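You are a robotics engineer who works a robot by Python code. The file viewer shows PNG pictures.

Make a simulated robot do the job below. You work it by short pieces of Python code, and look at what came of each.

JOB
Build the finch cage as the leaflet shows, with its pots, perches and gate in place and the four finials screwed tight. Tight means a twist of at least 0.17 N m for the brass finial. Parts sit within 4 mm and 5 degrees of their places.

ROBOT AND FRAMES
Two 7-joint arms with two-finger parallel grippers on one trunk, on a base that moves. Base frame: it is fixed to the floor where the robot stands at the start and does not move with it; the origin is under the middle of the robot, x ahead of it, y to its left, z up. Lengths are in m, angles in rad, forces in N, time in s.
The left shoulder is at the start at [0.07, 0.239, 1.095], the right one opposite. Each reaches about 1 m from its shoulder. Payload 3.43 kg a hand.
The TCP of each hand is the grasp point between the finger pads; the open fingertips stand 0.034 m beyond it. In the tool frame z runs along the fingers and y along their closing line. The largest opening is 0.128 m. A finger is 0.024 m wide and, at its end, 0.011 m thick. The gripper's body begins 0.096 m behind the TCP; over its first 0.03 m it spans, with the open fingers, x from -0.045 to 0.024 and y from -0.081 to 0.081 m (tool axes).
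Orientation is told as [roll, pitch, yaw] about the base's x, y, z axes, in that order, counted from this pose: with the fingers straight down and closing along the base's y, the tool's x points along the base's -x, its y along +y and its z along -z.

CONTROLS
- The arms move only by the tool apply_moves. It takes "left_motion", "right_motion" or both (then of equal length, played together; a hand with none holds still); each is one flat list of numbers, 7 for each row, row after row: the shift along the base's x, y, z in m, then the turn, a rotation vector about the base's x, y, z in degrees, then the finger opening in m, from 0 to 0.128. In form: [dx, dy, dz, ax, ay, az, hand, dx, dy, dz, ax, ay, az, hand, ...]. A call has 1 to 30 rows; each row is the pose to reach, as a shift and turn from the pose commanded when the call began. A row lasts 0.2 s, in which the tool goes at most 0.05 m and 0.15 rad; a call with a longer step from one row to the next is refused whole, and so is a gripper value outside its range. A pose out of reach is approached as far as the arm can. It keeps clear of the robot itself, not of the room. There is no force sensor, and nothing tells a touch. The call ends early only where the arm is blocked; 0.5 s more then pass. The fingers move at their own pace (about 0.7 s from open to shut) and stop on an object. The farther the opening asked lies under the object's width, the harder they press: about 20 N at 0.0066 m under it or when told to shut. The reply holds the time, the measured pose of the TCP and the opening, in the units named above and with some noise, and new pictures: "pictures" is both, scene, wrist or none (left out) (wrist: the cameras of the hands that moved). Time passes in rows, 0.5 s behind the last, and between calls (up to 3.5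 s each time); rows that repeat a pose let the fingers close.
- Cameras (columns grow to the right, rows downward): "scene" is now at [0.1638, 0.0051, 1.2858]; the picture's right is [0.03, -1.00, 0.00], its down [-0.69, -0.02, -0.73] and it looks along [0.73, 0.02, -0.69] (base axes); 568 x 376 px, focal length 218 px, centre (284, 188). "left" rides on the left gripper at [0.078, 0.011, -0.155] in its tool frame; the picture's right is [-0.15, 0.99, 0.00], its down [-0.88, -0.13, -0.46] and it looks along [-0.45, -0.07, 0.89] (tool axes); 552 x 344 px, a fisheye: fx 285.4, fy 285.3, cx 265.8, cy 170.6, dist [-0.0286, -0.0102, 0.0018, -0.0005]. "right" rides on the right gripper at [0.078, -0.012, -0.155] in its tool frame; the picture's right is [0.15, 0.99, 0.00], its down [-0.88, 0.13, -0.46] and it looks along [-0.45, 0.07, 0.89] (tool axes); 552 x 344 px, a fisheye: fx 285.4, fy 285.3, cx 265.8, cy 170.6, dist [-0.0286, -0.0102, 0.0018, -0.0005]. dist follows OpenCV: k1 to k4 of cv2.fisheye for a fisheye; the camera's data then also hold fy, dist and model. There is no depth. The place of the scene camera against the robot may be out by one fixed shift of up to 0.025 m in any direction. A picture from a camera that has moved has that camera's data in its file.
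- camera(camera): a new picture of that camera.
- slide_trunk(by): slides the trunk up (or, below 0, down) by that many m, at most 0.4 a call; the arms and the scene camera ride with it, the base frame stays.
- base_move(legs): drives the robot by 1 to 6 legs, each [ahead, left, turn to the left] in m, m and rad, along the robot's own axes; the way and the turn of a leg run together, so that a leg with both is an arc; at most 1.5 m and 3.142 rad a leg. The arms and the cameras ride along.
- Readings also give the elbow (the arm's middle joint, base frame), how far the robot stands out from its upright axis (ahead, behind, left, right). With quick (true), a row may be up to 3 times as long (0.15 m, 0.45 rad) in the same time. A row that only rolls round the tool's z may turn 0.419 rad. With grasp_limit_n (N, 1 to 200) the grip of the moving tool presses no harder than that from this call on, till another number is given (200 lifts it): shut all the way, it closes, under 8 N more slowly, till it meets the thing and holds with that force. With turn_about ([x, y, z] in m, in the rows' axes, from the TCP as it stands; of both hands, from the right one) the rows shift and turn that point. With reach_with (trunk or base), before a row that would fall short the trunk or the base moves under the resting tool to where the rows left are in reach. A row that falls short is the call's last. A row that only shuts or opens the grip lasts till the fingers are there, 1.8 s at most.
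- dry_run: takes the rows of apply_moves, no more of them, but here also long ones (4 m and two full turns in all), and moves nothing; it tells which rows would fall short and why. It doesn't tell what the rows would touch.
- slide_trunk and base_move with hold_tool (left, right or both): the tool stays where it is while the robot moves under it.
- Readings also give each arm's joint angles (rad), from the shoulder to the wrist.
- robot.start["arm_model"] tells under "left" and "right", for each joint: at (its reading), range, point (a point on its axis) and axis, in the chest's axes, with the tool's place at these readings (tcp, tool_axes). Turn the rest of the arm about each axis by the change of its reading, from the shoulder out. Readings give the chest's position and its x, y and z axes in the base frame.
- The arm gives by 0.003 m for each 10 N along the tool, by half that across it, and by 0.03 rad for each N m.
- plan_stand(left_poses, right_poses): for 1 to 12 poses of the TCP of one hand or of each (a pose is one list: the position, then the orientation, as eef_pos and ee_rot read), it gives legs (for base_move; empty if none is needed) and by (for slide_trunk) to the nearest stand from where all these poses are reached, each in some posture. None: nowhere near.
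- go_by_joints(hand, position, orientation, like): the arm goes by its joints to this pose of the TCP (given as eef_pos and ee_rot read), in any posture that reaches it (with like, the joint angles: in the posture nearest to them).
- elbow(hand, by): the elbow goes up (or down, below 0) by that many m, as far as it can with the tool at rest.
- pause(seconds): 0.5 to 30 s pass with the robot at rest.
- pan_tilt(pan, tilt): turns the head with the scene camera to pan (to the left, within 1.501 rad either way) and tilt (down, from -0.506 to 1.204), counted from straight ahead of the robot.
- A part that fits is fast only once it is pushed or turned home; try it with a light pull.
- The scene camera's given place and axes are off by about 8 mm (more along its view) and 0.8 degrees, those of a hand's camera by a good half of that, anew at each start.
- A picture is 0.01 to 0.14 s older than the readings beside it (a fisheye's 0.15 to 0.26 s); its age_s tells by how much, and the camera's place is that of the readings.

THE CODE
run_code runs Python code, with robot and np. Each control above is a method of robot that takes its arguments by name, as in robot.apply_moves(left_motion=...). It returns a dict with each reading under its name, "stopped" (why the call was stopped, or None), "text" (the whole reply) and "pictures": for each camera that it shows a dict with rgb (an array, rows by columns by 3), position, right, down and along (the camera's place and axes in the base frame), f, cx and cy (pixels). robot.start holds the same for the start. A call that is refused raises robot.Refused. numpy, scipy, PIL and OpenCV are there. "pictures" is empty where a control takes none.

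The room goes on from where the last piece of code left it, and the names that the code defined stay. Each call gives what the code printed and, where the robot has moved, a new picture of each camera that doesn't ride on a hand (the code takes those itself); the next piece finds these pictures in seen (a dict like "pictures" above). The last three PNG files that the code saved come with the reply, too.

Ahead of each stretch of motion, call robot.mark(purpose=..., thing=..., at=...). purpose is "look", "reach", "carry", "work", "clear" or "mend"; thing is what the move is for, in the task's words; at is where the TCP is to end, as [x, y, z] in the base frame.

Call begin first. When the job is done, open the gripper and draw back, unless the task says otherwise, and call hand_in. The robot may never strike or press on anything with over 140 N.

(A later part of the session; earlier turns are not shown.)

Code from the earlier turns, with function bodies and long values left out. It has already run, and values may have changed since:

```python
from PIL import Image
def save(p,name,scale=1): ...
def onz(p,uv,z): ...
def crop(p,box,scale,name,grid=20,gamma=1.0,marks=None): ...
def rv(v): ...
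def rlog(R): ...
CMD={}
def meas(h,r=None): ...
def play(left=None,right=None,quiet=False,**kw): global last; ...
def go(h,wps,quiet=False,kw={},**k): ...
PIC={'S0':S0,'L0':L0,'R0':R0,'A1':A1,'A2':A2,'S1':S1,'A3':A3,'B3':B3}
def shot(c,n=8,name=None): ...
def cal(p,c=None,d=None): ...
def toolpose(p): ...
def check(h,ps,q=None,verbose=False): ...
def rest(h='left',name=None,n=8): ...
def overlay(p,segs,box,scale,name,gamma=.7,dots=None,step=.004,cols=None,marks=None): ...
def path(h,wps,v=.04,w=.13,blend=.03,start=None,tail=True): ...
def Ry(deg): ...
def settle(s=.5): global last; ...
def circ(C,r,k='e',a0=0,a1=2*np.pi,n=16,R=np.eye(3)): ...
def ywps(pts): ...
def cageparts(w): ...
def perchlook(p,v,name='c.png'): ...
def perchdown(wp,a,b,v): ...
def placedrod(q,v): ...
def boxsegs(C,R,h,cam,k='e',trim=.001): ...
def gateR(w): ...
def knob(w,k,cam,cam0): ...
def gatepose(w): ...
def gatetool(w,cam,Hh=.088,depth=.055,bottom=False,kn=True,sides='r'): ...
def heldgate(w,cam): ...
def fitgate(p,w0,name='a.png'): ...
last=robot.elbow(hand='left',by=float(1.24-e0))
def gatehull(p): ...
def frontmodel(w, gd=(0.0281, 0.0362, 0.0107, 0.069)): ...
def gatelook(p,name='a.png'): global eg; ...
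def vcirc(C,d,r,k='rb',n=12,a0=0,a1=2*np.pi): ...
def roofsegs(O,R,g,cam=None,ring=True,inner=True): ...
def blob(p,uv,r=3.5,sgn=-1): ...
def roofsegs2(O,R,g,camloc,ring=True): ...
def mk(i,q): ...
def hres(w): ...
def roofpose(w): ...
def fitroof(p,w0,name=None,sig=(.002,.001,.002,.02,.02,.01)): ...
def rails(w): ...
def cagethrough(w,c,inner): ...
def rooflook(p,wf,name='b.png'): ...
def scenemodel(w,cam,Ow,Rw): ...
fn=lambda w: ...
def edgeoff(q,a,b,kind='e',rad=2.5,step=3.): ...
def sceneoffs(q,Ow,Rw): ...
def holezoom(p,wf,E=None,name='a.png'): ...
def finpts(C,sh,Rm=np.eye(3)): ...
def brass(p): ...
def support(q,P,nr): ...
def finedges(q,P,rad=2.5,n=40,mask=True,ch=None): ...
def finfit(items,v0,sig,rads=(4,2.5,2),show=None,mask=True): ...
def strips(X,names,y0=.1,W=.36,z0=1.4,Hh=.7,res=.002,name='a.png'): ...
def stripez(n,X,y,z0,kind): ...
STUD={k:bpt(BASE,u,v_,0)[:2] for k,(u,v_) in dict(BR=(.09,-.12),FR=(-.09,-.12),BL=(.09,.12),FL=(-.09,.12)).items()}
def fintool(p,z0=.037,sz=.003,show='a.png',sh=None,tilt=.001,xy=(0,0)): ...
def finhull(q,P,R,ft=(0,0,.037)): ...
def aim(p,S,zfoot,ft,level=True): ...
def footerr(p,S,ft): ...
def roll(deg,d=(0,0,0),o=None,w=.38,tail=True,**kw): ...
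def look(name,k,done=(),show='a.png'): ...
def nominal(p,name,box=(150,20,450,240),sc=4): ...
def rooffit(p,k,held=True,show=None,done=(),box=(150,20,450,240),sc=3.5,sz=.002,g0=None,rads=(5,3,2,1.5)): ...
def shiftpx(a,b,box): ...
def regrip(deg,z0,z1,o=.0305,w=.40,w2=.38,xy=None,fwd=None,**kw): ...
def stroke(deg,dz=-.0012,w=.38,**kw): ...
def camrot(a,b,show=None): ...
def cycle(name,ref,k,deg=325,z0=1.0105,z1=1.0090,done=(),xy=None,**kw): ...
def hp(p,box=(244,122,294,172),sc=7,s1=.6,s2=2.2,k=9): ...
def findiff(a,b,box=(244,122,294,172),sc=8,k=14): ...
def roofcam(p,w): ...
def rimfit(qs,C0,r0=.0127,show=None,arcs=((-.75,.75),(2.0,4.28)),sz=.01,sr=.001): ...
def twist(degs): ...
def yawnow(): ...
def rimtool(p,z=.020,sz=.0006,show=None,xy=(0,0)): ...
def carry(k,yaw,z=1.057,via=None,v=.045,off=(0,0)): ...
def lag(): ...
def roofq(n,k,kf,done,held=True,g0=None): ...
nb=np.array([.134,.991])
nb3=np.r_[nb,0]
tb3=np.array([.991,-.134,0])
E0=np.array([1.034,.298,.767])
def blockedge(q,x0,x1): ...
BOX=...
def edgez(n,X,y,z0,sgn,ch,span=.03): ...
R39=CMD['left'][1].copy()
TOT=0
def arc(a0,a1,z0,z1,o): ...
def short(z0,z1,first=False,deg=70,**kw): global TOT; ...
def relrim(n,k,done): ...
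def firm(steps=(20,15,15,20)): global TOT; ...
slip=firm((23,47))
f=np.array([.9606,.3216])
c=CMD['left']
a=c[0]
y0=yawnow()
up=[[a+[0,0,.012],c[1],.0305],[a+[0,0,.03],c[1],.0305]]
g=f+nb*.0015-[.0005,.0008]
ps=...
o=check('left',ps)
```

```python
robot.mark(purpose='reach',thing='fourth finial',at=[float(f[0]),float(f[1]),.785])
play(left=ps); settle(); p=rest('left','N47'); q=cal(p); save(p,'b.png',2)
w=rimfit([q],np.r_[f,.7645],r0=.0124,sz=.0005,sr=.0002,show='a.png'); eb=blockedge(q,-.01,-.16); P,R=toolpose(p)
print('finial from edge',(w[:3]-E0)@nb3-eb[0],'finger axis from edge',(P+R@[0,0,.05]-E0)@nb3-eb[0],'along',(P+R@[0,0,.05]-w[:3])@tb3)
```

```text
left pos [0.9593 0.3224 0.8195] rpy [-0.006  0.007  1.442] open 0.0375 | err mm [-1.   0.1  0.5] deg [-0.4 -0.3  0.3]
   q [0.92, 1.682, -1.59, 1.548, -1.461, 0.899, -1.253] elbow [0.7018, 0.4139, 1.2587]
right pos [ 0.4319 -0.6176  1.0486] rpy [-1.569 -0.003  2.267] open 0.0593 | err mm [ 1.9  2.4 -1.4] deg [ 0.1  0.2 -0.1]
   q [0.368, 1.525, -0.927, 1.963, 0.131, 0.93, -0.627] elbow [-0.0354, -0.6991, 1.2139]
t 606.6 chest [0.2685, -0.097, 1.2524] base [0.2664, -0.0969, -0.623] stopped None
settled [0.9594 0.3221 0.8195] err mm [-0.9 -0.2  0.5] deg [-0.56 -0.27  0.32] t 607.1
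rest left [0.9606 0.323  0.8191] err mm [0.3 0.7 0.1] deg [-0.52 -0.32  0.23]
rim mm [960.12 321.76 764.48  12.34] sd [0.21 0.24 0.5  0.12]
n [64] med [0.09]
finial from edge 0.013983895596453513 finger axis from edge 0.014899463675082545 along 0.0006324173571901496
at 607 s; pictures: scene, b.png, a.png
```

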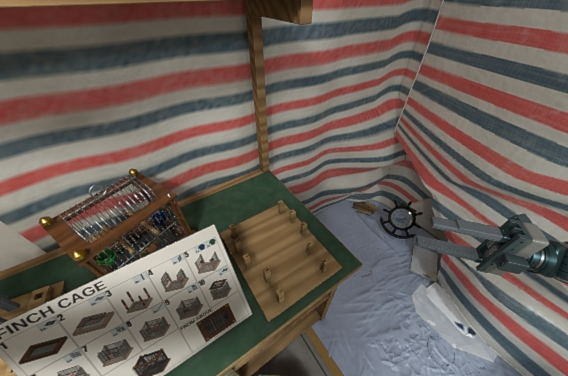

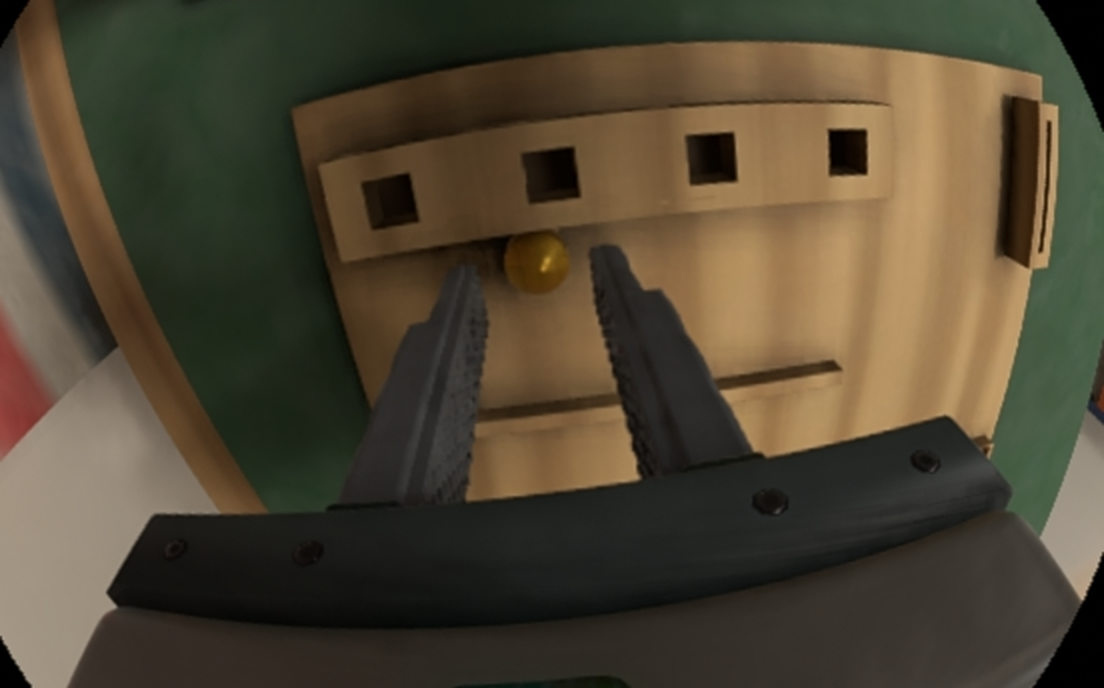

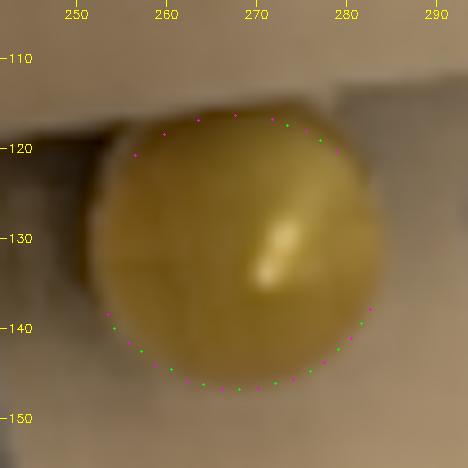

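```python
c=CMD['left']; Rn=rv(np.radians([.35,.2,0]))@c[1]; a=c[0]+[-.0003,.0005,0]
play(left=[[a+[0,0,-.01],Rn,.037],[a+[0,0,-.022],Rn,.037]],quiet=True); P,R=meas('left'); print(P,P-CMD['left'][0])
if P[2]-CMD['left'][0][2]<.0028:
    play(left=[[a+[0,0,-.030],Rn,.036],[a+[0,0,-.0343],Rn,.036],[a+[0,0,-.0345],Rn,.036]],quiet=True)
settle(); p=rest('left','N48'); r=rimtool(p,z=toolpose(p)[0][2]-.7645,show='a.png'); q=cal(p); eb=blockedge(q,-.01,-.16); P,R=toolpose(p); print('finger axis from edge',(P+R@[0,0,.018]-E0)@nb3-eb[0])
```

```text
[0.9607 0.3234 0.7959] [ 0.0007  0.0006 -0.0011]
settled [0.96   0.3234 0.7855] err mm [-0.   0.6  1. ] deg [-0.11 -0.12  0.15] t 609.2
rest left [0.959  0.3234 0.7844] err mm [-1.   0.6 -0.1] deg [-0.16 -0.14  0.21]
rim mm [ -1.68  -4.37 -19.88  12.47] sd [0.3  0.23 0.58 0.08]
  rim in tool mm [-1.68  4.37 19.88]
n [60] med [0.12]
finger axis from edge 0.016671352948786803
at 609 s; pictures: scene, a.png
```

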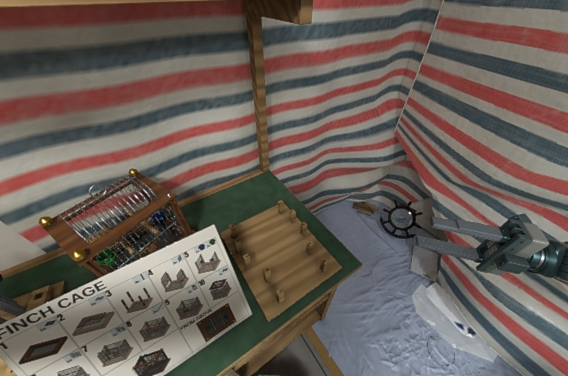

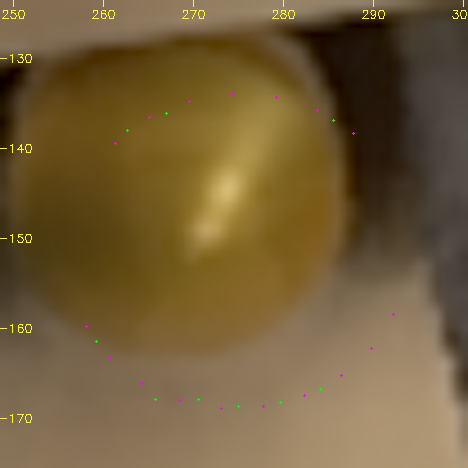

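```python
r=rimtool(p,z=.0205,xy=(.0027,.0005))
c=CMD['left']; d=c[1]@np.array([.0021,.0003,0])
play(left=[[c[0]+d,c[1],.034],[c[0]+d,c[1],.032],[c[0]+d,c[1],0]],grasp_limit_n=14,quiet=True); p=rest('left','N49'); print(last['left_opening'],last['left_eef_pos']); r=rimtool(p,z=.0205,xy=(.001,0),show='a.png')
s=STUD['FR']
for yaw in (255,262):
    ps=carry('FR',yaw,via=[((.93,.23,1.0),.3),((.895,.12,1.062),.48),((.905,-.02,1.066),.72)],off=(0,0),z=1.059); o=check('left',ps)
print(np.round([np.r_[p_[0],x[0]] for p_,x in zip(ps,o)],3))
```

```text
rim mm [  2.97  -0.14 -20.44  12.47] sd [0.31 0.18 0.59 0.09]
  rim in tool mm [ 2.97  0.14 20.44]
rest left [0.9594 0.3232 0.785 ] err mm [0.  2.4 0.5] deg [-0.07 -0.    0.36]
0.0245 [0.9607, 0.3227, 0.7849]
rim mm [  1.11  -0.43 -20.38  12.5 ] sd [0.33 0.2  0.59 0.09]
  rim in tool mm [ 1.11  0.43 20.38]
check left: rows 25 shelf gap elbow 0.135 fore 0.070 leaflet gap 0.134 elbow z 1.194..1.296 miss 0.0000 joint margin [1.66 0.76 0.98 0.39 1.17 0.11 0.32] end q [ 1.31  0.9  -1.05  1.72 -1.69  1.9   2.68] elbow [0.876 0.153 1.194]
check left: rows 26 shelf gap elbow 0.135 fore 0.070 leaflet gap 0.134 elbow z 1.194..1.297 miss 0.0000 joint margin [1.66 0.76 0.98 0.39 1.17 0.11 0.2 ] end q [ 1.3   0.9  -1.05  1.72 -1.69  1.9   2.8 ] elbow [0.876 0.153 1.194]
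[[ 0.959  0.321  0.809  0.903  1.662 -1.588  1.546 -1.48   0.897 -1.231]
 [ 0.958  0.316  0.845  0.935  1.714 -1.535  1.609 -1.494  0.977 -1.166]
 [ 0.954  0.303  0.871  0.955  1.743 -1.488  1.672 -1.515  1.041 -0.978]
 [ 0.949  0.289  0.895  0.973  1.765 -1.441  1.731 -1.529  1.104 -0.791]
 [ 0.945  0.275  0.92   0.992  1.782 -1.393  1.785 -1.535  1.168 -0.607]
 [ 0.94   0.262  0.944  1.01   1.795 -1.342  1.833 -1.535  1.234 -0.424]
 [ 0.936  0.248  0.968  1.029  1.802 -1.289  1.876 -1.529  1.302 -0.243]
 [ 0.931  0.233  0.992  1.048  1.802 -1.234  1.915 -1.519  1.371 -0.059]
 [ 0.924  0.211  1.011  1.065  1.787 -1.182  1.966 -1.514  1.434  0.151]
 [ 0.915  0.183  1.026  1.081  1.756 -1.131  2.021 -1.51   1.496  0.38 ]
 [ 0.906  0.156  1.042  1.101  1.715 -1.081  2.069 -1.501  1.563  0.61 ]
 [ 0.898  0.128  1.056  1.123  1.662 -1.034  2.108 -1.489  1.631  0.84 ]
 [ 0.896  0.101  1.063  1.14   1.596 -1.005  2.123 -1.489  1.682  1.059]
 [ 0.898  0.075  1.063  1.154  1.524 -0.992  2.122 -1.5    1.72   1.264]
 [ 0.9    0.048  1.064  1.17   1.451 -0.985  2.116 -1.511  1.757  1.466]
 [ 0.902  0.022  1.065  1.189  1.378 -0.984  2.105 -1.523  1.79   1.662]
 [ 0.904 -0.004  1.066  1.208  1.306 -0.988  2.089 -1.535  1.819  1.853]
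 [ 0.91  -0.029  1.065  1.226  1.238 -0.996  2.057 -1.552  1.842  2.023]
 [ 0.921 -0.05   1.064  1.24   1.177 -1.005  2.007 -1.575  1.859  2.171]
 [ 0.932 -0.072  1.063  1.255  1.117 -1.016  1.952 -1.598  1.872  2.312]
 [ 0.943 -0.093  1.062  1.268  1.06  -1.026  1.895 -1.623  1.882  2.448]
 [ 0.954 -0.115  1.061  1.282  1.003 -1.035  1.833 -1.647  1.89   2.58 ]
 [ 0.965 -0.137  1.06   1.295  0.947 -1.044  1.768 -1.673  1.896  2.707]
 [ 0.971 -0.148  1.059  1.302  0.916 -1.048  1.731 -1.687  1.898  2.776]
 [ 0.973 -0.153  1.059  1.304  0.905 -1.05   1.717 -1.693  1.899  2.8  ]
 [ 0.974 -0.153  1.059  1.305  0.904 -1.05   1.715 -1.693  1.899  2.803]]
at 610 s; pictures: scene, a.png
```

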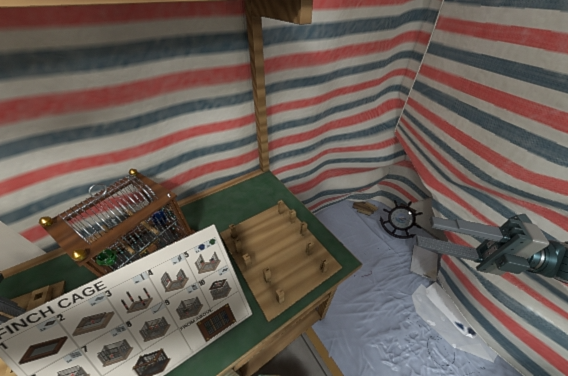

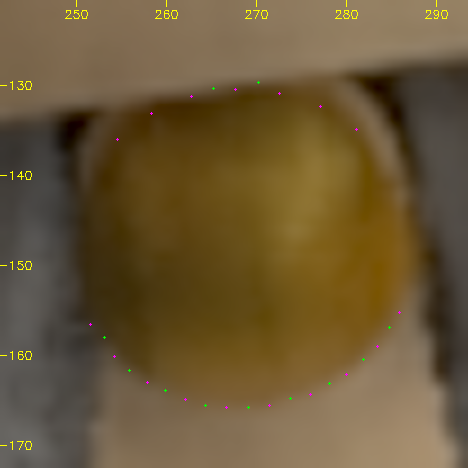

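```python
robot.mark(purpose='carry',thing='fourth finial',at=[float(s[0]),float(s[1]),1.012])
play(left=ps); settle(); p=rest('left','N50'); save(p,'c.png',2); r=rimtool(p,z=.0205,xy=(.001,0))
w=rooffit(p,'FR',show='a.png',done=['FL','BL','BR'],box=(100,20,450,240),sc=3.2,sz=.001); q=cal(p)
ims=[overlay(q,circ(w[:3],.003,n=12)+circ(w[:3]+[0,0,.008],.003,n=12),(250,108,282,134),24,None,step=.001),overlay(q,[],(250,108,282,134),24,None)]
Image.fromarray(np.hstack(ims)).save('b.png')
```

```text
left pos [ 0.9754 -0.1511  1.0589] rpy [-0.004  0.005 -1.713] open 0.0243 | err mm [ 1.7  2.  -0.1] deg [ 0.3  0.2 -0.1]
   q [1.396, 0.939, -1.183, 1.721, -1.639, 1.831, 2.803] elbow [0.8755, 0.1598, 1.2113]
right pos [ 0.4302 -0.6171  1.0495] rpy [-1.571 -0.003  2.267] open 0.0593 | err mm [ 0.2  2.9 -0.5] deg [ 0.1  0.1 -0.1]
   q [0.368, 1.532, -0.927, 1.97, 0.136, 0.93, -0.63] elbow [-0.0359, -0.6966, 1.2186]
t 616.8 chest [0.2683, -0.099, 1.2478] base [0.2664, -0.0969, -0.623] stopped None
settled [ 0.9753 -0.1516  1.0588] err mm [ 1.6  1.5 -0.2] deg [ 0.32  0.19 -0.15] t 617.3
rest left [ 0.9738 -0.1513  1.0592] err mm [0.1 1.8 0.2] deg [ 0.32  0.18 -0.2 ]
rim mm [  0.77  -0.52 -20.57  12.42] sd [0.25 0.19 0.57 0.07]
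  rim in tool mm [ 0.77  0.52 20.57]
roof: stud place [ 0.9745 -0.1531  0.9713] rot deg [-0.02  0.02  0.01] sd mm [0.12 0.19 0.38] n 96 | in tool mm [-2.13  1.31 87.81]
at 617 s; pictures: scene, c.png, a.png, b.png
```

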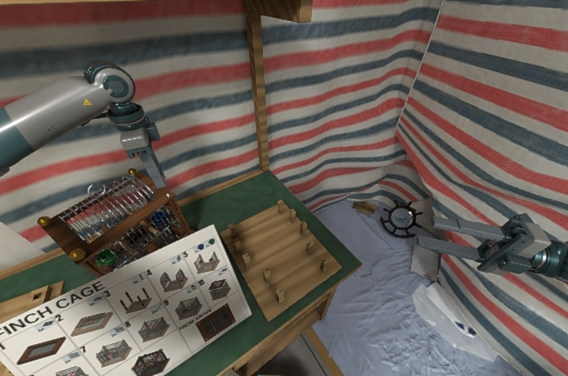

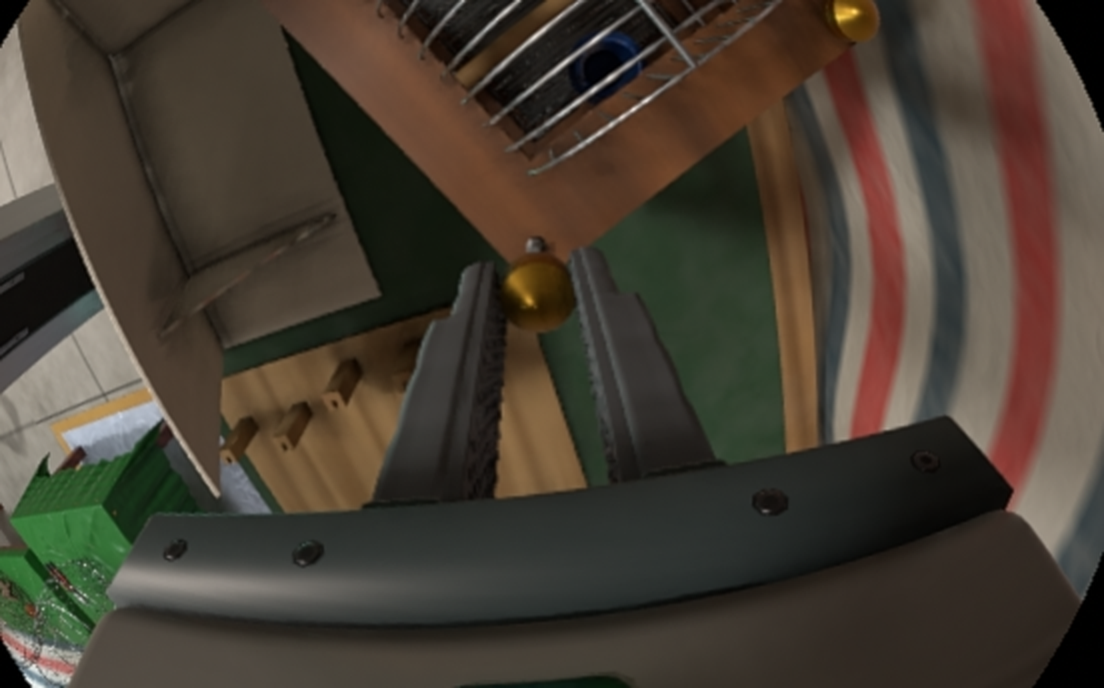

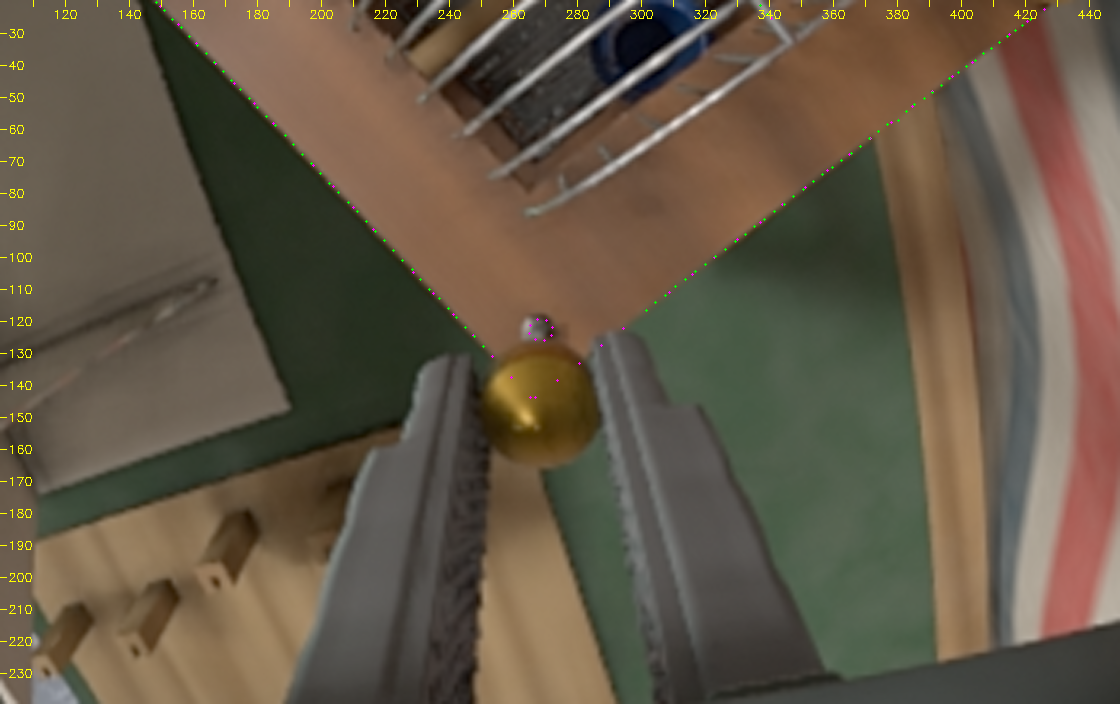

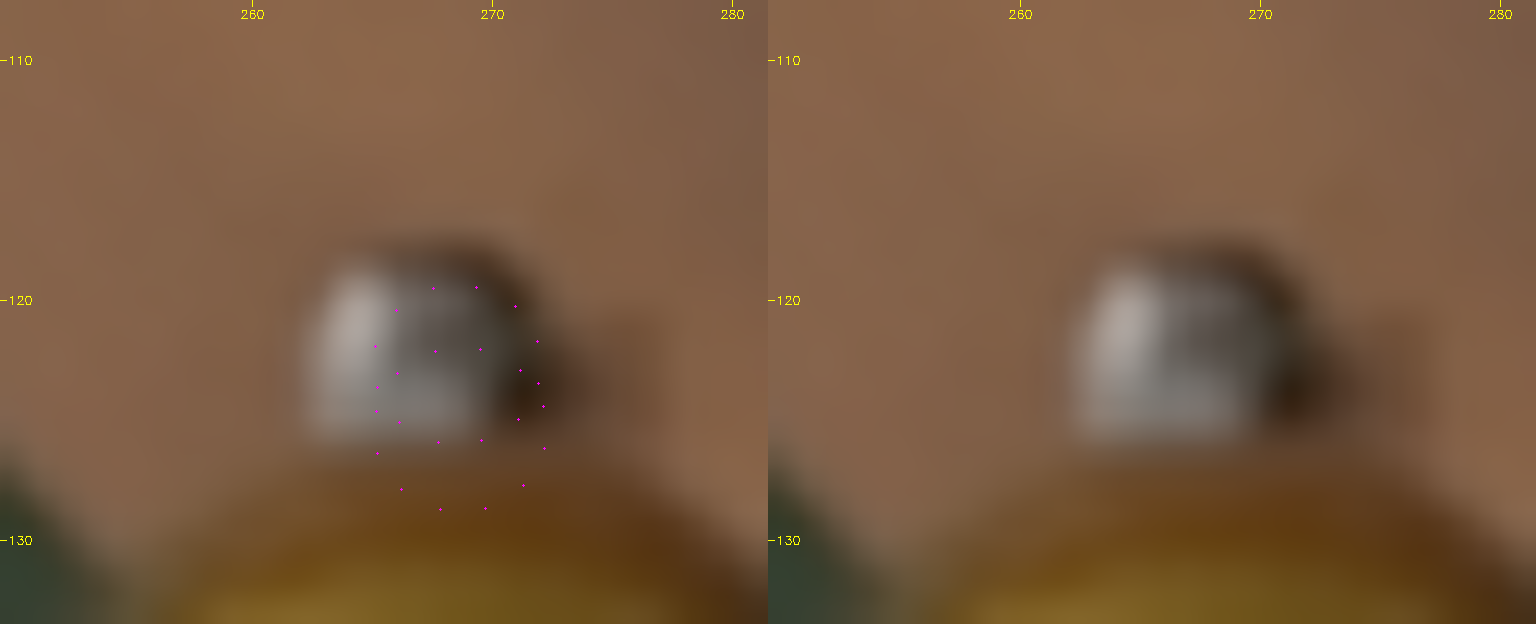

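```python
Sreal=onz(q,np.array([266.1,122.1]),w[2]); dS=(Sreal-w[:3])*[1,1,0]; print(Sreal,dS*1e3)
FT=np.array([.0007,.0002,.0368])
T,Rc=aim(p,w[:3]+dS,w[2]+.0122,FT); Rc=rv([0,0,np.radians(4)])@Rc; print(T-CMD['left'][0])
go('left',[(T,Rc,None)],v=.014,quiet=True); settle(); p=rest('left','N51')
w=rooffit(p,'FR',show='a.png',done=['FL','BL','BR'],box=(100,20,450,240),sc=3.2,g0=w[:3],sz=.001); e=footerr(p,w[:3]+dS,FT); print(last['left_joint angles'],yawnow())
```

```text
[ 0.9726 -0.1519  0.9713] [-1.9104  1.1567  0.    ]
[-0.0015 -0.0013 -0.0388]
settled [ 0.9725 -0.1532  1.0215] err mm [0.3 1.2 1.3] deg [ 0.21  0.49 -0.31] t 619.2
rest left [ 0.9744 -0.1536  1.0217] err mm [2.2 0.9 1.5] deg [ 0.19  0.39 -0.16]
roof: stud place [ 0.9769 -0.1541  0.9718] rot deg [ 0.04 -0.    0.02] sd mm [0.11 0.17 0.28] n 98 | in tool mm [-0.22  2.68 49.87]
foot - stud foot mm [-0.45 -0.03 13.07] tilt deg [-0.12  0.19]
[1.332, 0.946, -1.196, 1.731, -1.679, 1.766, 2.871] 265.9994418313336
at 619 s; pictures: scene, a.png
```

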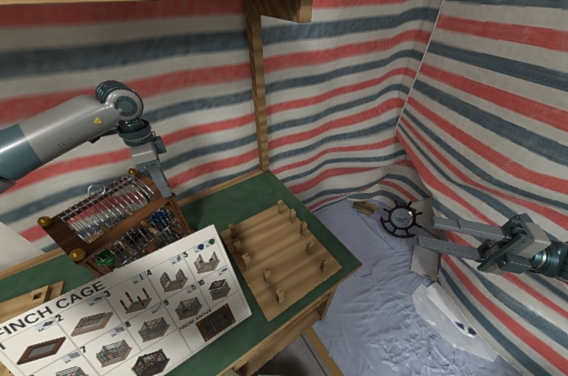

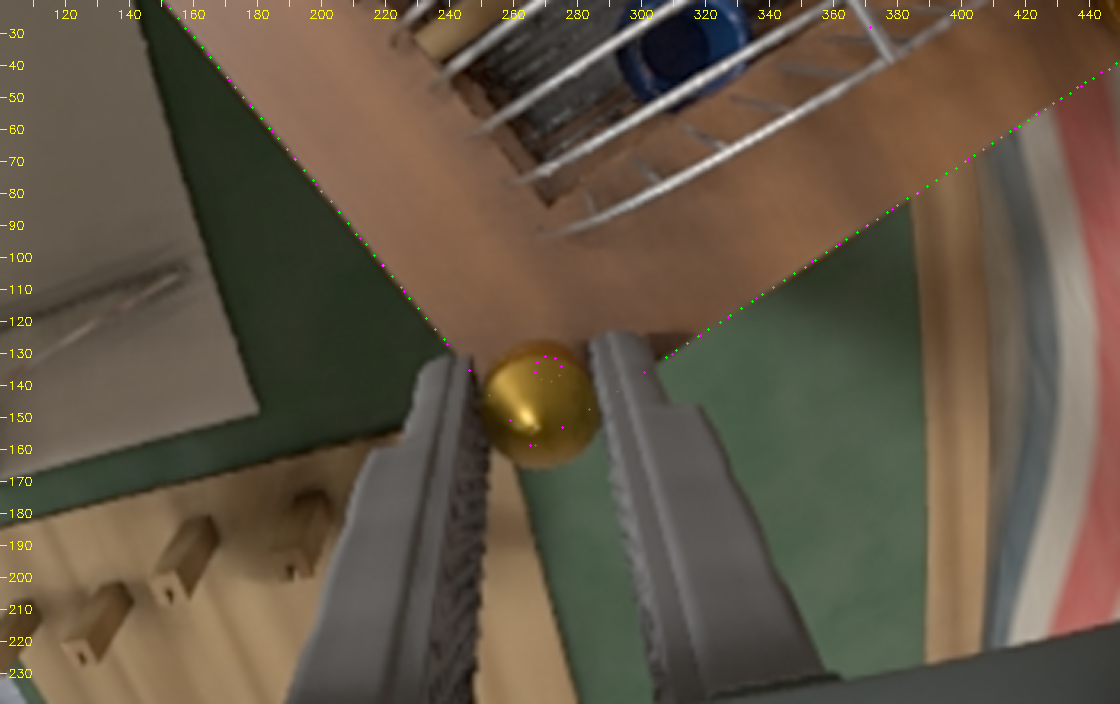

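```python
c=CMD['left']; a=c[0]+[.0003,0,0]
play(left=[[a+[0,0,-.003],c[1],0],[a+[0,0,-.007],c[1],0],[a+[0,0,-.0095],c[1],0],[a+[0,0,-.0102],c[1],0]],quiet=True); settle(); p=rest('left','N52')
w=rooffit(p,'FR',show='a.png',done=['FL','BL','BR'],box=(100,20,450,240),sc=3.2,g0=w[:3],sz=.001); e=footerr(p,w[:3]+dS,FT); rimtool(p,z=.0205,xy=(.001,0)); print(last['left_joint angles'],CMD['left'][0])
```

```text
settled [ 0.9721 -0.1538  1.0126] err mm [-0.4  0.6  2.6] deg [ 0.2   0.38 -0.31] t 620.7
rest left [ 0.9726 -0.1535  1.012 ] err mm [0.1 0.9 2. ] deg [ 0.21  0.24 -0.15]
roof: stud place [ 0.9748 -0.1539  0.9704] rot deg [ 0.01 -0.11  0.01] sd mm [0.11 0.17 0.27] n 100 | in tool mm [-0.13  2.23 41.51]
foot - stud foot mm [-0.05 -0.18  4.71] tilt deg [-0.1   0.04]
rim mm [  0.89  -0.41 -20.61  12.41] sd [0.25 0.18 0.57 0.07]
  rim in tool mm [ 0.89  0.41 20.61]
[1.318, 0.946, -1.199, 1.731, -1.691, 1.752, 2.868] [ 0.9725 -0.1544  1.01  ]
at 621 s; pictures: scene, a.png
```

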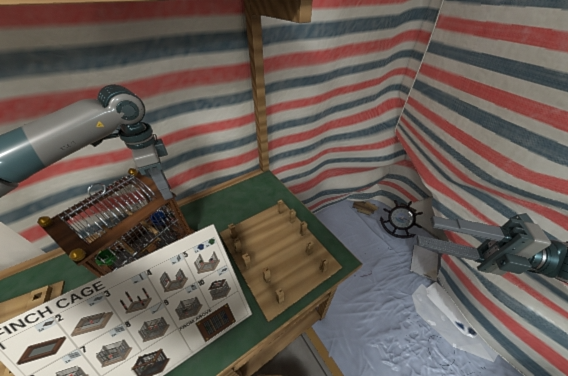

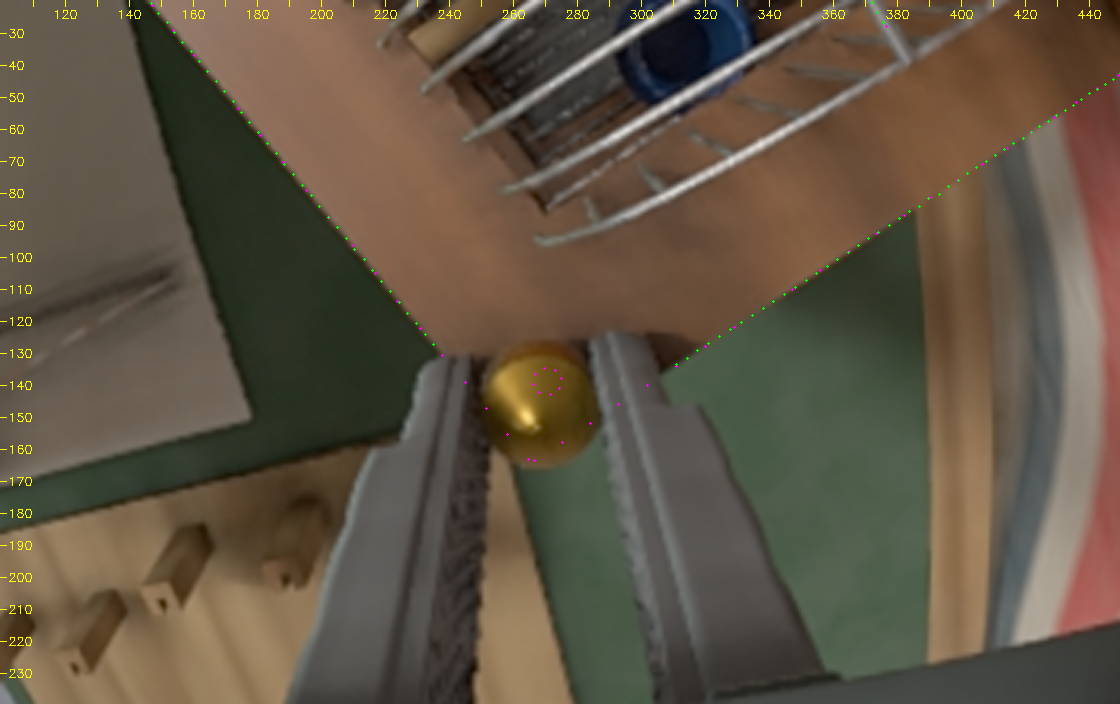

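```python
robot.mark(purpose='work',thing='fourth finial',at=[float(s[0]),float(s[1]),1.009])
c=CMD['left']; off=np.array([.0007,0,0]); ps=roll(329,d=(0,0,-.0008),w=.36)
ps2=[[p_+c[1]@off-R_@off,R_,o_] for p_,R_,o_ in ps]
try: play(left=ps2,quiet=True)
except robot.Refused as ex: print('refused',ex); play(left=ps,quiet=True)
AX=(c[0]+c[1]@off)[:2]
settle(); p=rest('left','N53'); print(lag(),last['left_opening'],last['left_joint angles']); P,R=toolpose(p)
w=rooffit(p,'FR',show='a.png',done=['FL','BL','BR'],box=(100,20,450,240),sc=3.2,g0=w[:3],sz=.001); e=footerr(p,w[:3]+dS,FT); rimtool(p,z=.0205,xy=(.001,0))
```

```text
settled [ 0.9748 -0.1547  1.012 ] err mm [ 1.9 -0.3  2.8] deg [ 0.07  0.27 -0.14] t 625.1
rest left [ 0.9739 -0.1542  1.0127] err mm [1.  0.2 3.5] deg [ 0.04  0.35 -0.07]
-0.14080850442356982 0.0243 [1.429, 0.965, -1.358, 1.731, -1.634, 1.674, -2.866]
roof: stud place [ 0.9755 -0.1543  0.9721] rot deg [ 0.25 -0.03  0.06] sd mm [0.15 0.15 0.19] n 127 | in tool mm [-0.74  1.64 40.57]
foot - stud foot mm [-0.01 -0.5   3.77] tilt deg [-0.27  0.15]
rim mm [  0.63  -0.57 -20.61  12.41] sd [0.26 0.18 0.57 0.07]
  rim in tool mm [ 0.63  0.57 20.61]
at 625 s; pictures: scene, a.png
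```

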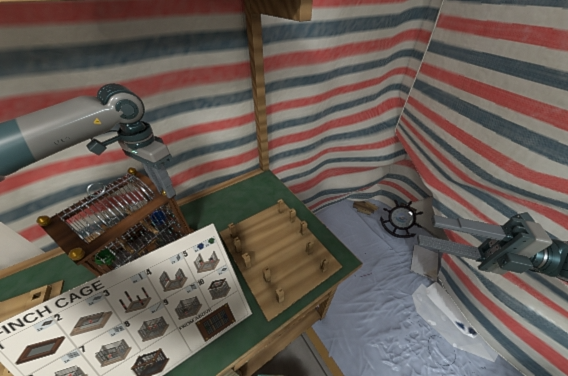

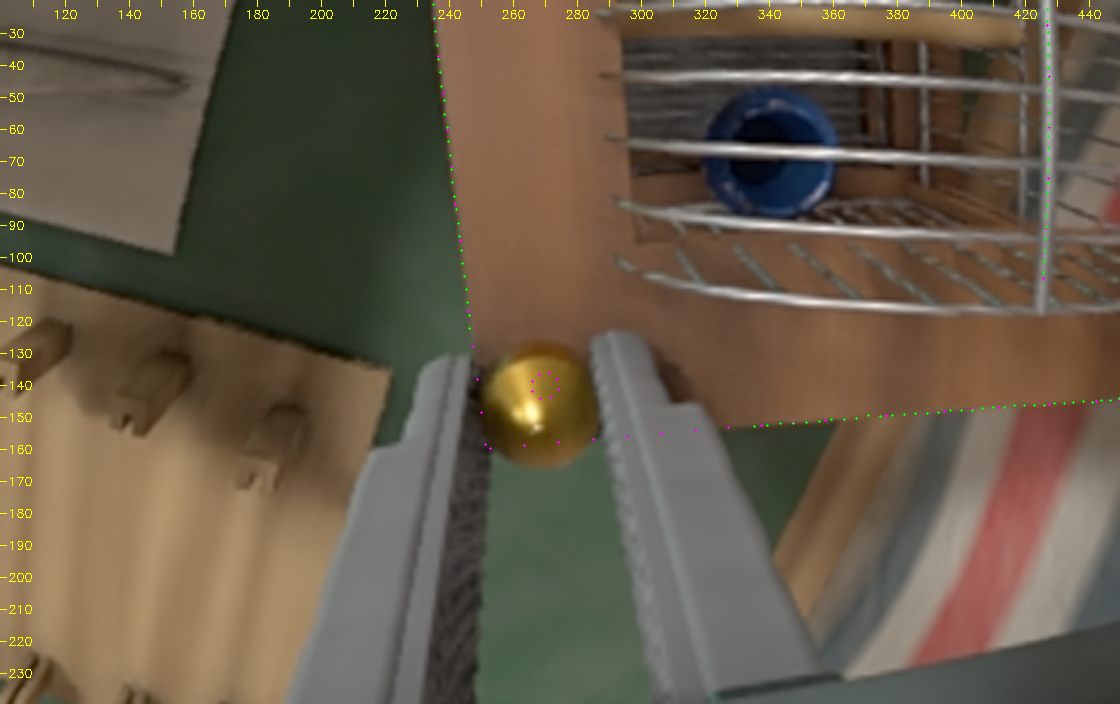

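```python
xy=AX+[.0003,-.0002]
for i in range(3):
    regrip(330,1.0104,1.0094,fwd=0,xy=xy); o0=last['left_opening']
    if last['stopped']: break
    stroke(330,-.0010)
    if last['stopped'] or abs(last['left_opening']-o0)>.0006: print('resistance?'); break
settle(); p=rest('left','N54')
for n in ('N53','N54'): relrim(n,'FR',['FL','BL','BR'])
crop(p,(200,80,340,200),6,'a.png',gamma=.6)
```

```text
regripped [ 0.9744 -0.1543  1.0118] err mm [ 1.5 -0.3  1.4] deg [0.54 0.24 0.12] open 0.0249 q7 2.897 t 629.9
  stroked [ 0.9719 -0.1522  1.0095] err mm [-1.   1.8  0.1] deg [0.48 0.48 0.26] open 0.0242 q [1.429, 0.963, -1.354, 1.73, -1.634, 1.682, -2.861] t 633.7
resistance?
settled [ 0.9719 -0.1522  1.0095] err mm [-1.   1.8  0.1] deg [0.48 0.48 0.26] t 634.2
rest left [ 0.9723 -0.1536  1.0106] err mm [-0.5  0.3  1.2] deg [0.43 0.51 0.18]
roof: stud place [ 0.9755 -0.1543  0.9722] rot deg [ 0.22 -0.04  0.05] sd mm [0.15 0.15 0.19] n 127 | in tool mm [-0.72  1.63 40.51]
rim mm [-1.36  0.52 19.   12.45] sd [0.17 0.1  0.01 0.07]
N53 rim height mm 20.86
roof: stud place [ 0.9745 -0.1547  0.9715] rot deg [0.22 0.01 0.13] sd mm [0.15 0.16 0.19] n 129 | in tool mm [-2.13  1.62 39.11]
rim mm [-1.39  0.75 19.   12.41] sd [0.16 0.11 0.01 0.07]
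N54 rim height mm 20.33
at 634 s; pictures: scene, a.png
```

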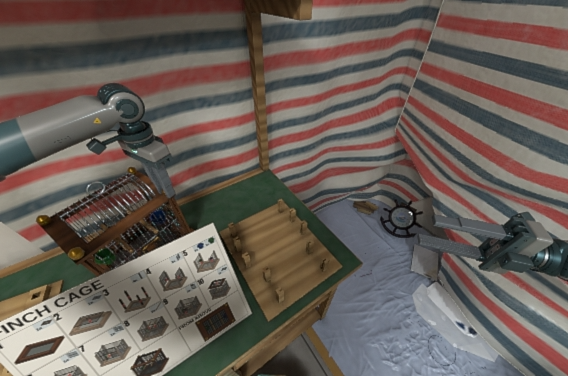

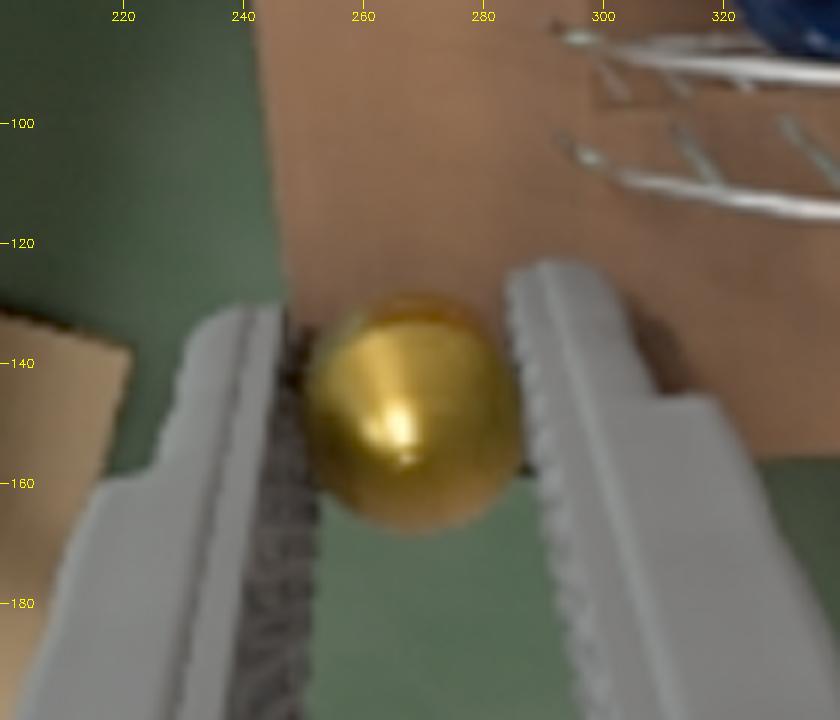

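```python
for i in range(2):
    regrip(330,1.0104,1.0094,fwd=0,xy=xy)
    if last['stopped']: break
    stroke(330,-.0010)
    if last['stopped']: break
settle(); p=rest('left','N55'); relrim('N55','FR',['FL','BL','BR'])
```

```text
regripped [ 0.973  -0.1531  1.0121] err mm [0.1 0.9 1.7] deg [0.3  0.14 0.24] open 0.0254 q7 2.897 t 639.4
  stroked [ 0.9725 -0.1527  1.0096] err mm [-0.4  1.3  0.2] deg [ 0.15  0.38 -0.03] open 0.0253 q [1.414, 0.965, -1.34, 1.733, -1.642, 1.679, -2.864] t 643.3
regripped [ 0.9729 -0.1528  1.0119] err mm [0.  1.2 1.5] deg [0.3  0.14 0.3 ] open 0.0253 q7 2.899 t 647.4
  stroked [ 0.9727 -0.1538  1.0108] err mm [-0.2  0.2  1.4] deg [ 0.18  0.2  -0.03] open 0.0253 q [1.421, 0.965, -1.351, 1.733, -1.639, 1.677, -2.862] t 651.2
settled [ 0.9727 -0.1538  1.0108] err mm [-0.2  0.2  1.4] deg [0.2  0.28 0.15] t 651.7
rest left [ 0.9731 -0.1539  1.0107] err mm [0.2 0.  1.3] deg [0.19 0.26 0.02]
roof: stud place [ 0.9752 -0.1548  0.9717] rot deg [ 0.21 -0.11  0.01] sd mm [0.15 0.16 0.19] n 128 | in tool mm [-1.63  1.56 39.06]
rim mm [-1.55  1.22 19.   12.34] sd [0.17 0.11 0.01 0.07]
N55 rim height mm 19.17
at 652 s; pictures: scene
```

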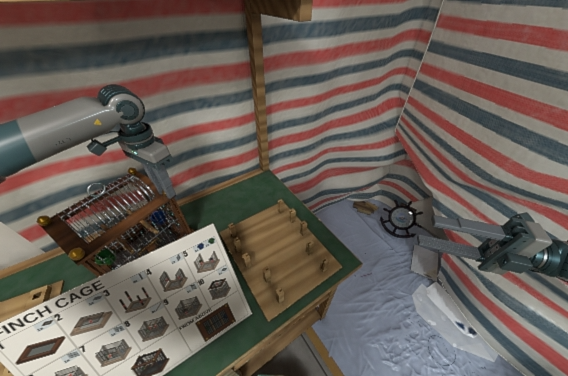

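```python
regrip(330,1.0100,1.0094,fwd=0,xy=xy,grasp_limit_n=19)
play(left=roll(120,d=(0,0,-.0004),w=.36),quiet=True); tot=120; o0=last['left_opening']; print(tot,'lag',round(lag(),2),'open',o0)
while tot<290:
    play(left=roll(45,d=(0,0,-.0001),w=.33),quiet=True); tot+=45
    print(tot,'lag',round(lag(),2),'open',last['left_opening'],'z',last['left_eef_pos'][2],'t',last['time'])
    if last['stopped'] or abs(last['left_opening']-o0)>.00035 or lag()>.55: break
```

```text
regripped [ 0.9731 -0.1531  1.0101] err mm [0.2 0.9 0.1] deg [0.36 0.08 0.24] open 0.0238 q7 2.901 t 656.1
120 lag -0.09 open 0.0238
165 lag 0.28 open 0.0251 z 1.0102 t 659.4
at 659 s; pictures: scene
```

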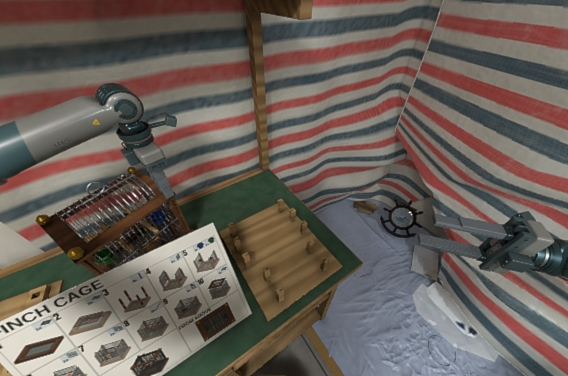

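```python
twist([19,9,7]); settle(); p=rest('left','N56'); P,R=toolpose(p); w=rooffit(p,'FR',show='a.png',done=['FL','BL','BR'],box=(60,0,500,240),sc=2.6,g0=np.r_[.9748,-.154,.9717],sz=.001); print(yawnow())
```

```text
+19: lag 0.08 deg ~ 0.05 N m, open 0.0253 err mm [0.7 0.4 0.9] q7 -0.311 t 660.4
  +9: lag 0.31 deg ~ 0.18 N m, open 0.0245 err mm [0.7 1.  0.7] q7 -0.464 t 661.4
  +7: lag 0.21 deg ~ 0.12 N m, open 0.024 err mm [0.7 0.4 0.7] q7 -0.588 t 662.3
settled [ 0.9736 -0.1536  1.0102] err mm [0.7 0.4 0.7] deg [-0.02  0.02  0.09] t 662.8
rest left [ 0.9731 -0.1535  1.0106] err mm [0.2 0.5 1.1] deg [-0.08 -0.01  0.12]
roof: stud place [ 0.9749 -0.1528  0.9717] rot deg [-0.02  0.01 -0.18] sd mm [0.24 0.27 1.  ] n 34 | in tool mm [-1.52 -1.21 38.89]
66.99946290606147
at 663 s; pictures: scene, a.png
```

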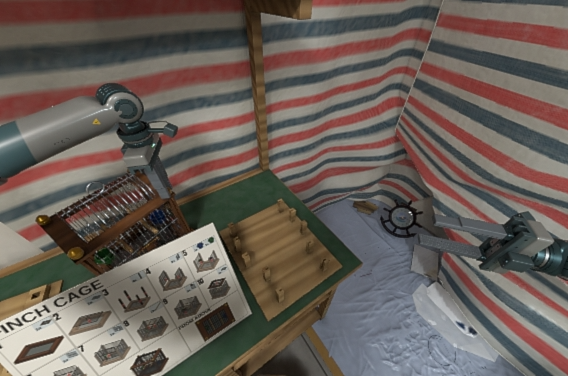

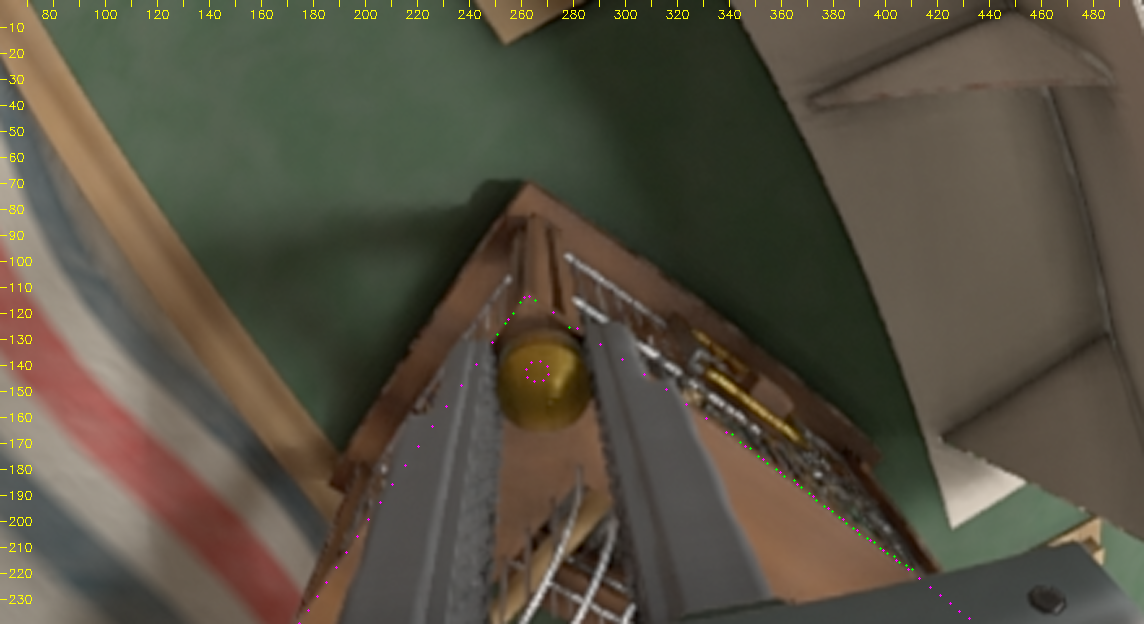

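```python
twist([7,5]); p=rest('left','N57')
```

```text
+7: lag 0.51 deg ~ 0.29 N m, open 0.0245 err mm [0.4 0.4 0.5] q7 -0.705 t 663.7
  +5: lag 0.58 deg ~ 0.34 N m, open 0.0249 err mm [0.8 1.  0.5] q7 -0.791 t 664.5
rest left [ 0.9739 -0.1528  1.0104] err mm [1.  1.2 0.9] deg [-0.19 -0.14  0.59]
at 664 s; pictures: scene
```

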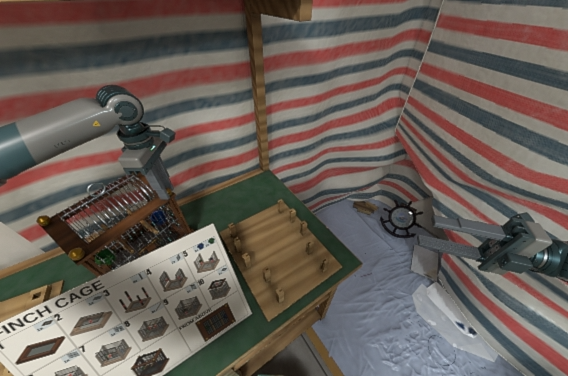

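```python
c=CMD['left']; a=c[0]; y0=yawnow(); print(y0)
robot.mark(purpose='clear',thing='fourth finial',at=[.85,-.13,1.08])
play(left=[[a,c[1],.0305]],quiet=True); p=rest('left','N58')
up=[[a+[0,0,.012],c[1],.0305],[a+[0,0,.03],c[1],.0305]]
ps=up+path('left',ywps([(up[-1][0],y0),(a+[-.012,0,.046],y0+5,.034),((.85,-.13,1.08),100,.06)]),v=.04,w=.13,blend=.03,start=up[-1])
o=check('left',ps); print(np.round([np.r_[p_[0],x[0]] for p_,x in zip(ps,o)],3))
ps2=path('left',[((.74,-.17,1.11),Ry(105),.07)],start=ps[-1]); o2=check('left',ps2,q=o[-1][0])
```

```text
54.99959848261742
rest left [ 0.9727 -0.1526  1.01  ] err mm [-0.1  1.4  0.5] deg [-0.13 -0.23  0.1 ]
check left: rows 11 shelf gap elbow 0.107 fore 0.060 leaflet gap 0.148 elbow z 1.213..1.238 miss 0.0000 joint margin [1.47 1.35 1.26 0.38 1.22 0.2  2.2 ] end q [ 1.49  1.03 -1.25  2.13 -1.47  1.8   0.33] elbow [0.867 0.197 1.238]
[[ 0.973 -0.154  1.022  1.413  0.954 -1.303  1.73  -1.64   1.715 -0.8  ]
 [ 0.973 -0.154  1.04   1.44   0.952 -1.294  1.727 -1.621  1.744 -0.798]
 [ 0.963 -0.154  1.05   1.455  0.954 -1.286  1.755 -1.602  1.767 -0.702]
 [ 0.944 -0.15   1.059  1.463  0.968 -1.277  1.82  -1.578  1.784 -0.524]
 [ 0.924 -0.146  1.064  1.466  0.985 -1.271  1.889 -1.558  1.79  -0.345]
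 [ 0.905 -0.142  1.068  1.471  0.999 -1.265  1.955 -1.536  1.796 -0.165]
 [ 0.885 -0.138  1.072  1.477  1.011 -1.26   2.02  -1.513  1.8    0.014]
 [ 0.865 -0.133  1.077  1.485  1.021 -1.255  2.082 -1.488  1.803  0.195]
 [ 0.854 -0.131  1.079  1.491  1.026 -1.253  2.116 -1.474  1.804  0.294]
 [ 0.85  -0.13   1.08   1.493  1.027 -1.253  2.128 -1.469  1.804  0.331]
 [ 0.85  -0.13   1.08   1.493  1.027 -1.253  2.129 -1.468  1.804  0.334]]
check left: rows 6 shelf gap elbow 0.082 fore 0.063 leaflet gap 0.168 elbow z 1.241..1.263 miss 0.0000 joint margin [1.38 1.24 1.32 0.19 1.42 0.19 2.17] end q [ 1.59  0.84 -1.24  2.33 -1.32  1.81  0.83] elbow [0.885 0.12  1.263]
at 665 s; pictures: scene
```

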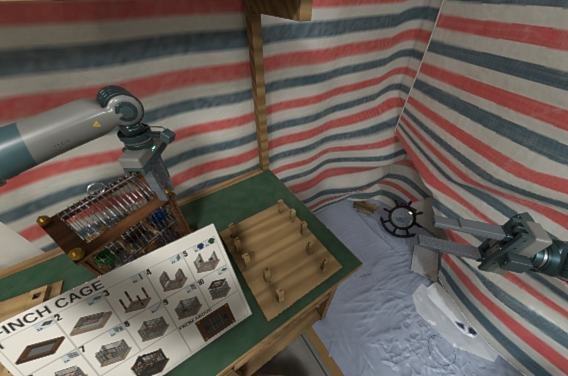

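```python
ps=up+path('left',ywps([(up[-1][0],y0),(a+[-.012,0,.046],y0+5,.034),((.82,-.135,1.09),108,.07)]),v=.04,w=.13,blend=.03,start=up[-1]); check('left',ps)
robot.mark(purpose='clear',thing='finch cage',at=[.82,-.135,1.09])
play(left=ps); settle(); p=rest('left','N59',n=12); save(p,'a.png',2); crop(p,(0,30,260,270),5,'b.png',gamma=.6)
ps_=shot('scene',12,'SA5'); crop(ps_,(20,150,220,300),7,'c.png',gamma=.6)
```

```text
check left: rows 12 shelf gap elbow 0.100 fore 0.058 leaflet gap 0.148 elbow z 1.213..1.245 miss 0.0000 joint margin [1.45 1.35 1.26 0.31 1.22 0.2  2.2 ] end q [ 1.52  1.   -1.25  2.2  -1.42  1.81  0.58] elbow [0.87  0.187 1.245]
left pos [ 0.8186 -0.1339  1.0917] rpy [0.    0.005 1.885] open 0.0704 | err mm [-1.4  1.1  1.7] deg [-0.3 -0.1  0. ]
   q [1.524, 1.016, -1.251, 2.211, -1.426, 1.805, 0.576] elbow [0.8702, 0.1918, 1.2443]
right pos [ 0.4302 -0.6172  1.0495] rpy [-1.571 -0.003  2.267] open 0.0593 | err mm [ 0.2  2.8 -0.5] deg [ 0.1  0.1 -0.1]
   q [0.372, 1.536, -0.923, 1.974, 0.138, 0.929, -0.623] elbow [-0.0389, -0.6988, 1.2148]
t 667.9 chest [0.2682, -0.0984, 1.2455] base [0.2664, -0.0969, -0.623] stopped None
settled [ 0.8186 -0.1339  1.0918] err mm [-1.4  1.1  1.8] deg [-0.13 -0.16  0.  ] t 668.4
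rest left [ 0.8194 -0.1327  1.0911] err mm [-0.6  2.3  1.1] deg [-0.08 -0.13  0.01]
at 668 s; pictures: scene, a.png, b.png, c.png
```

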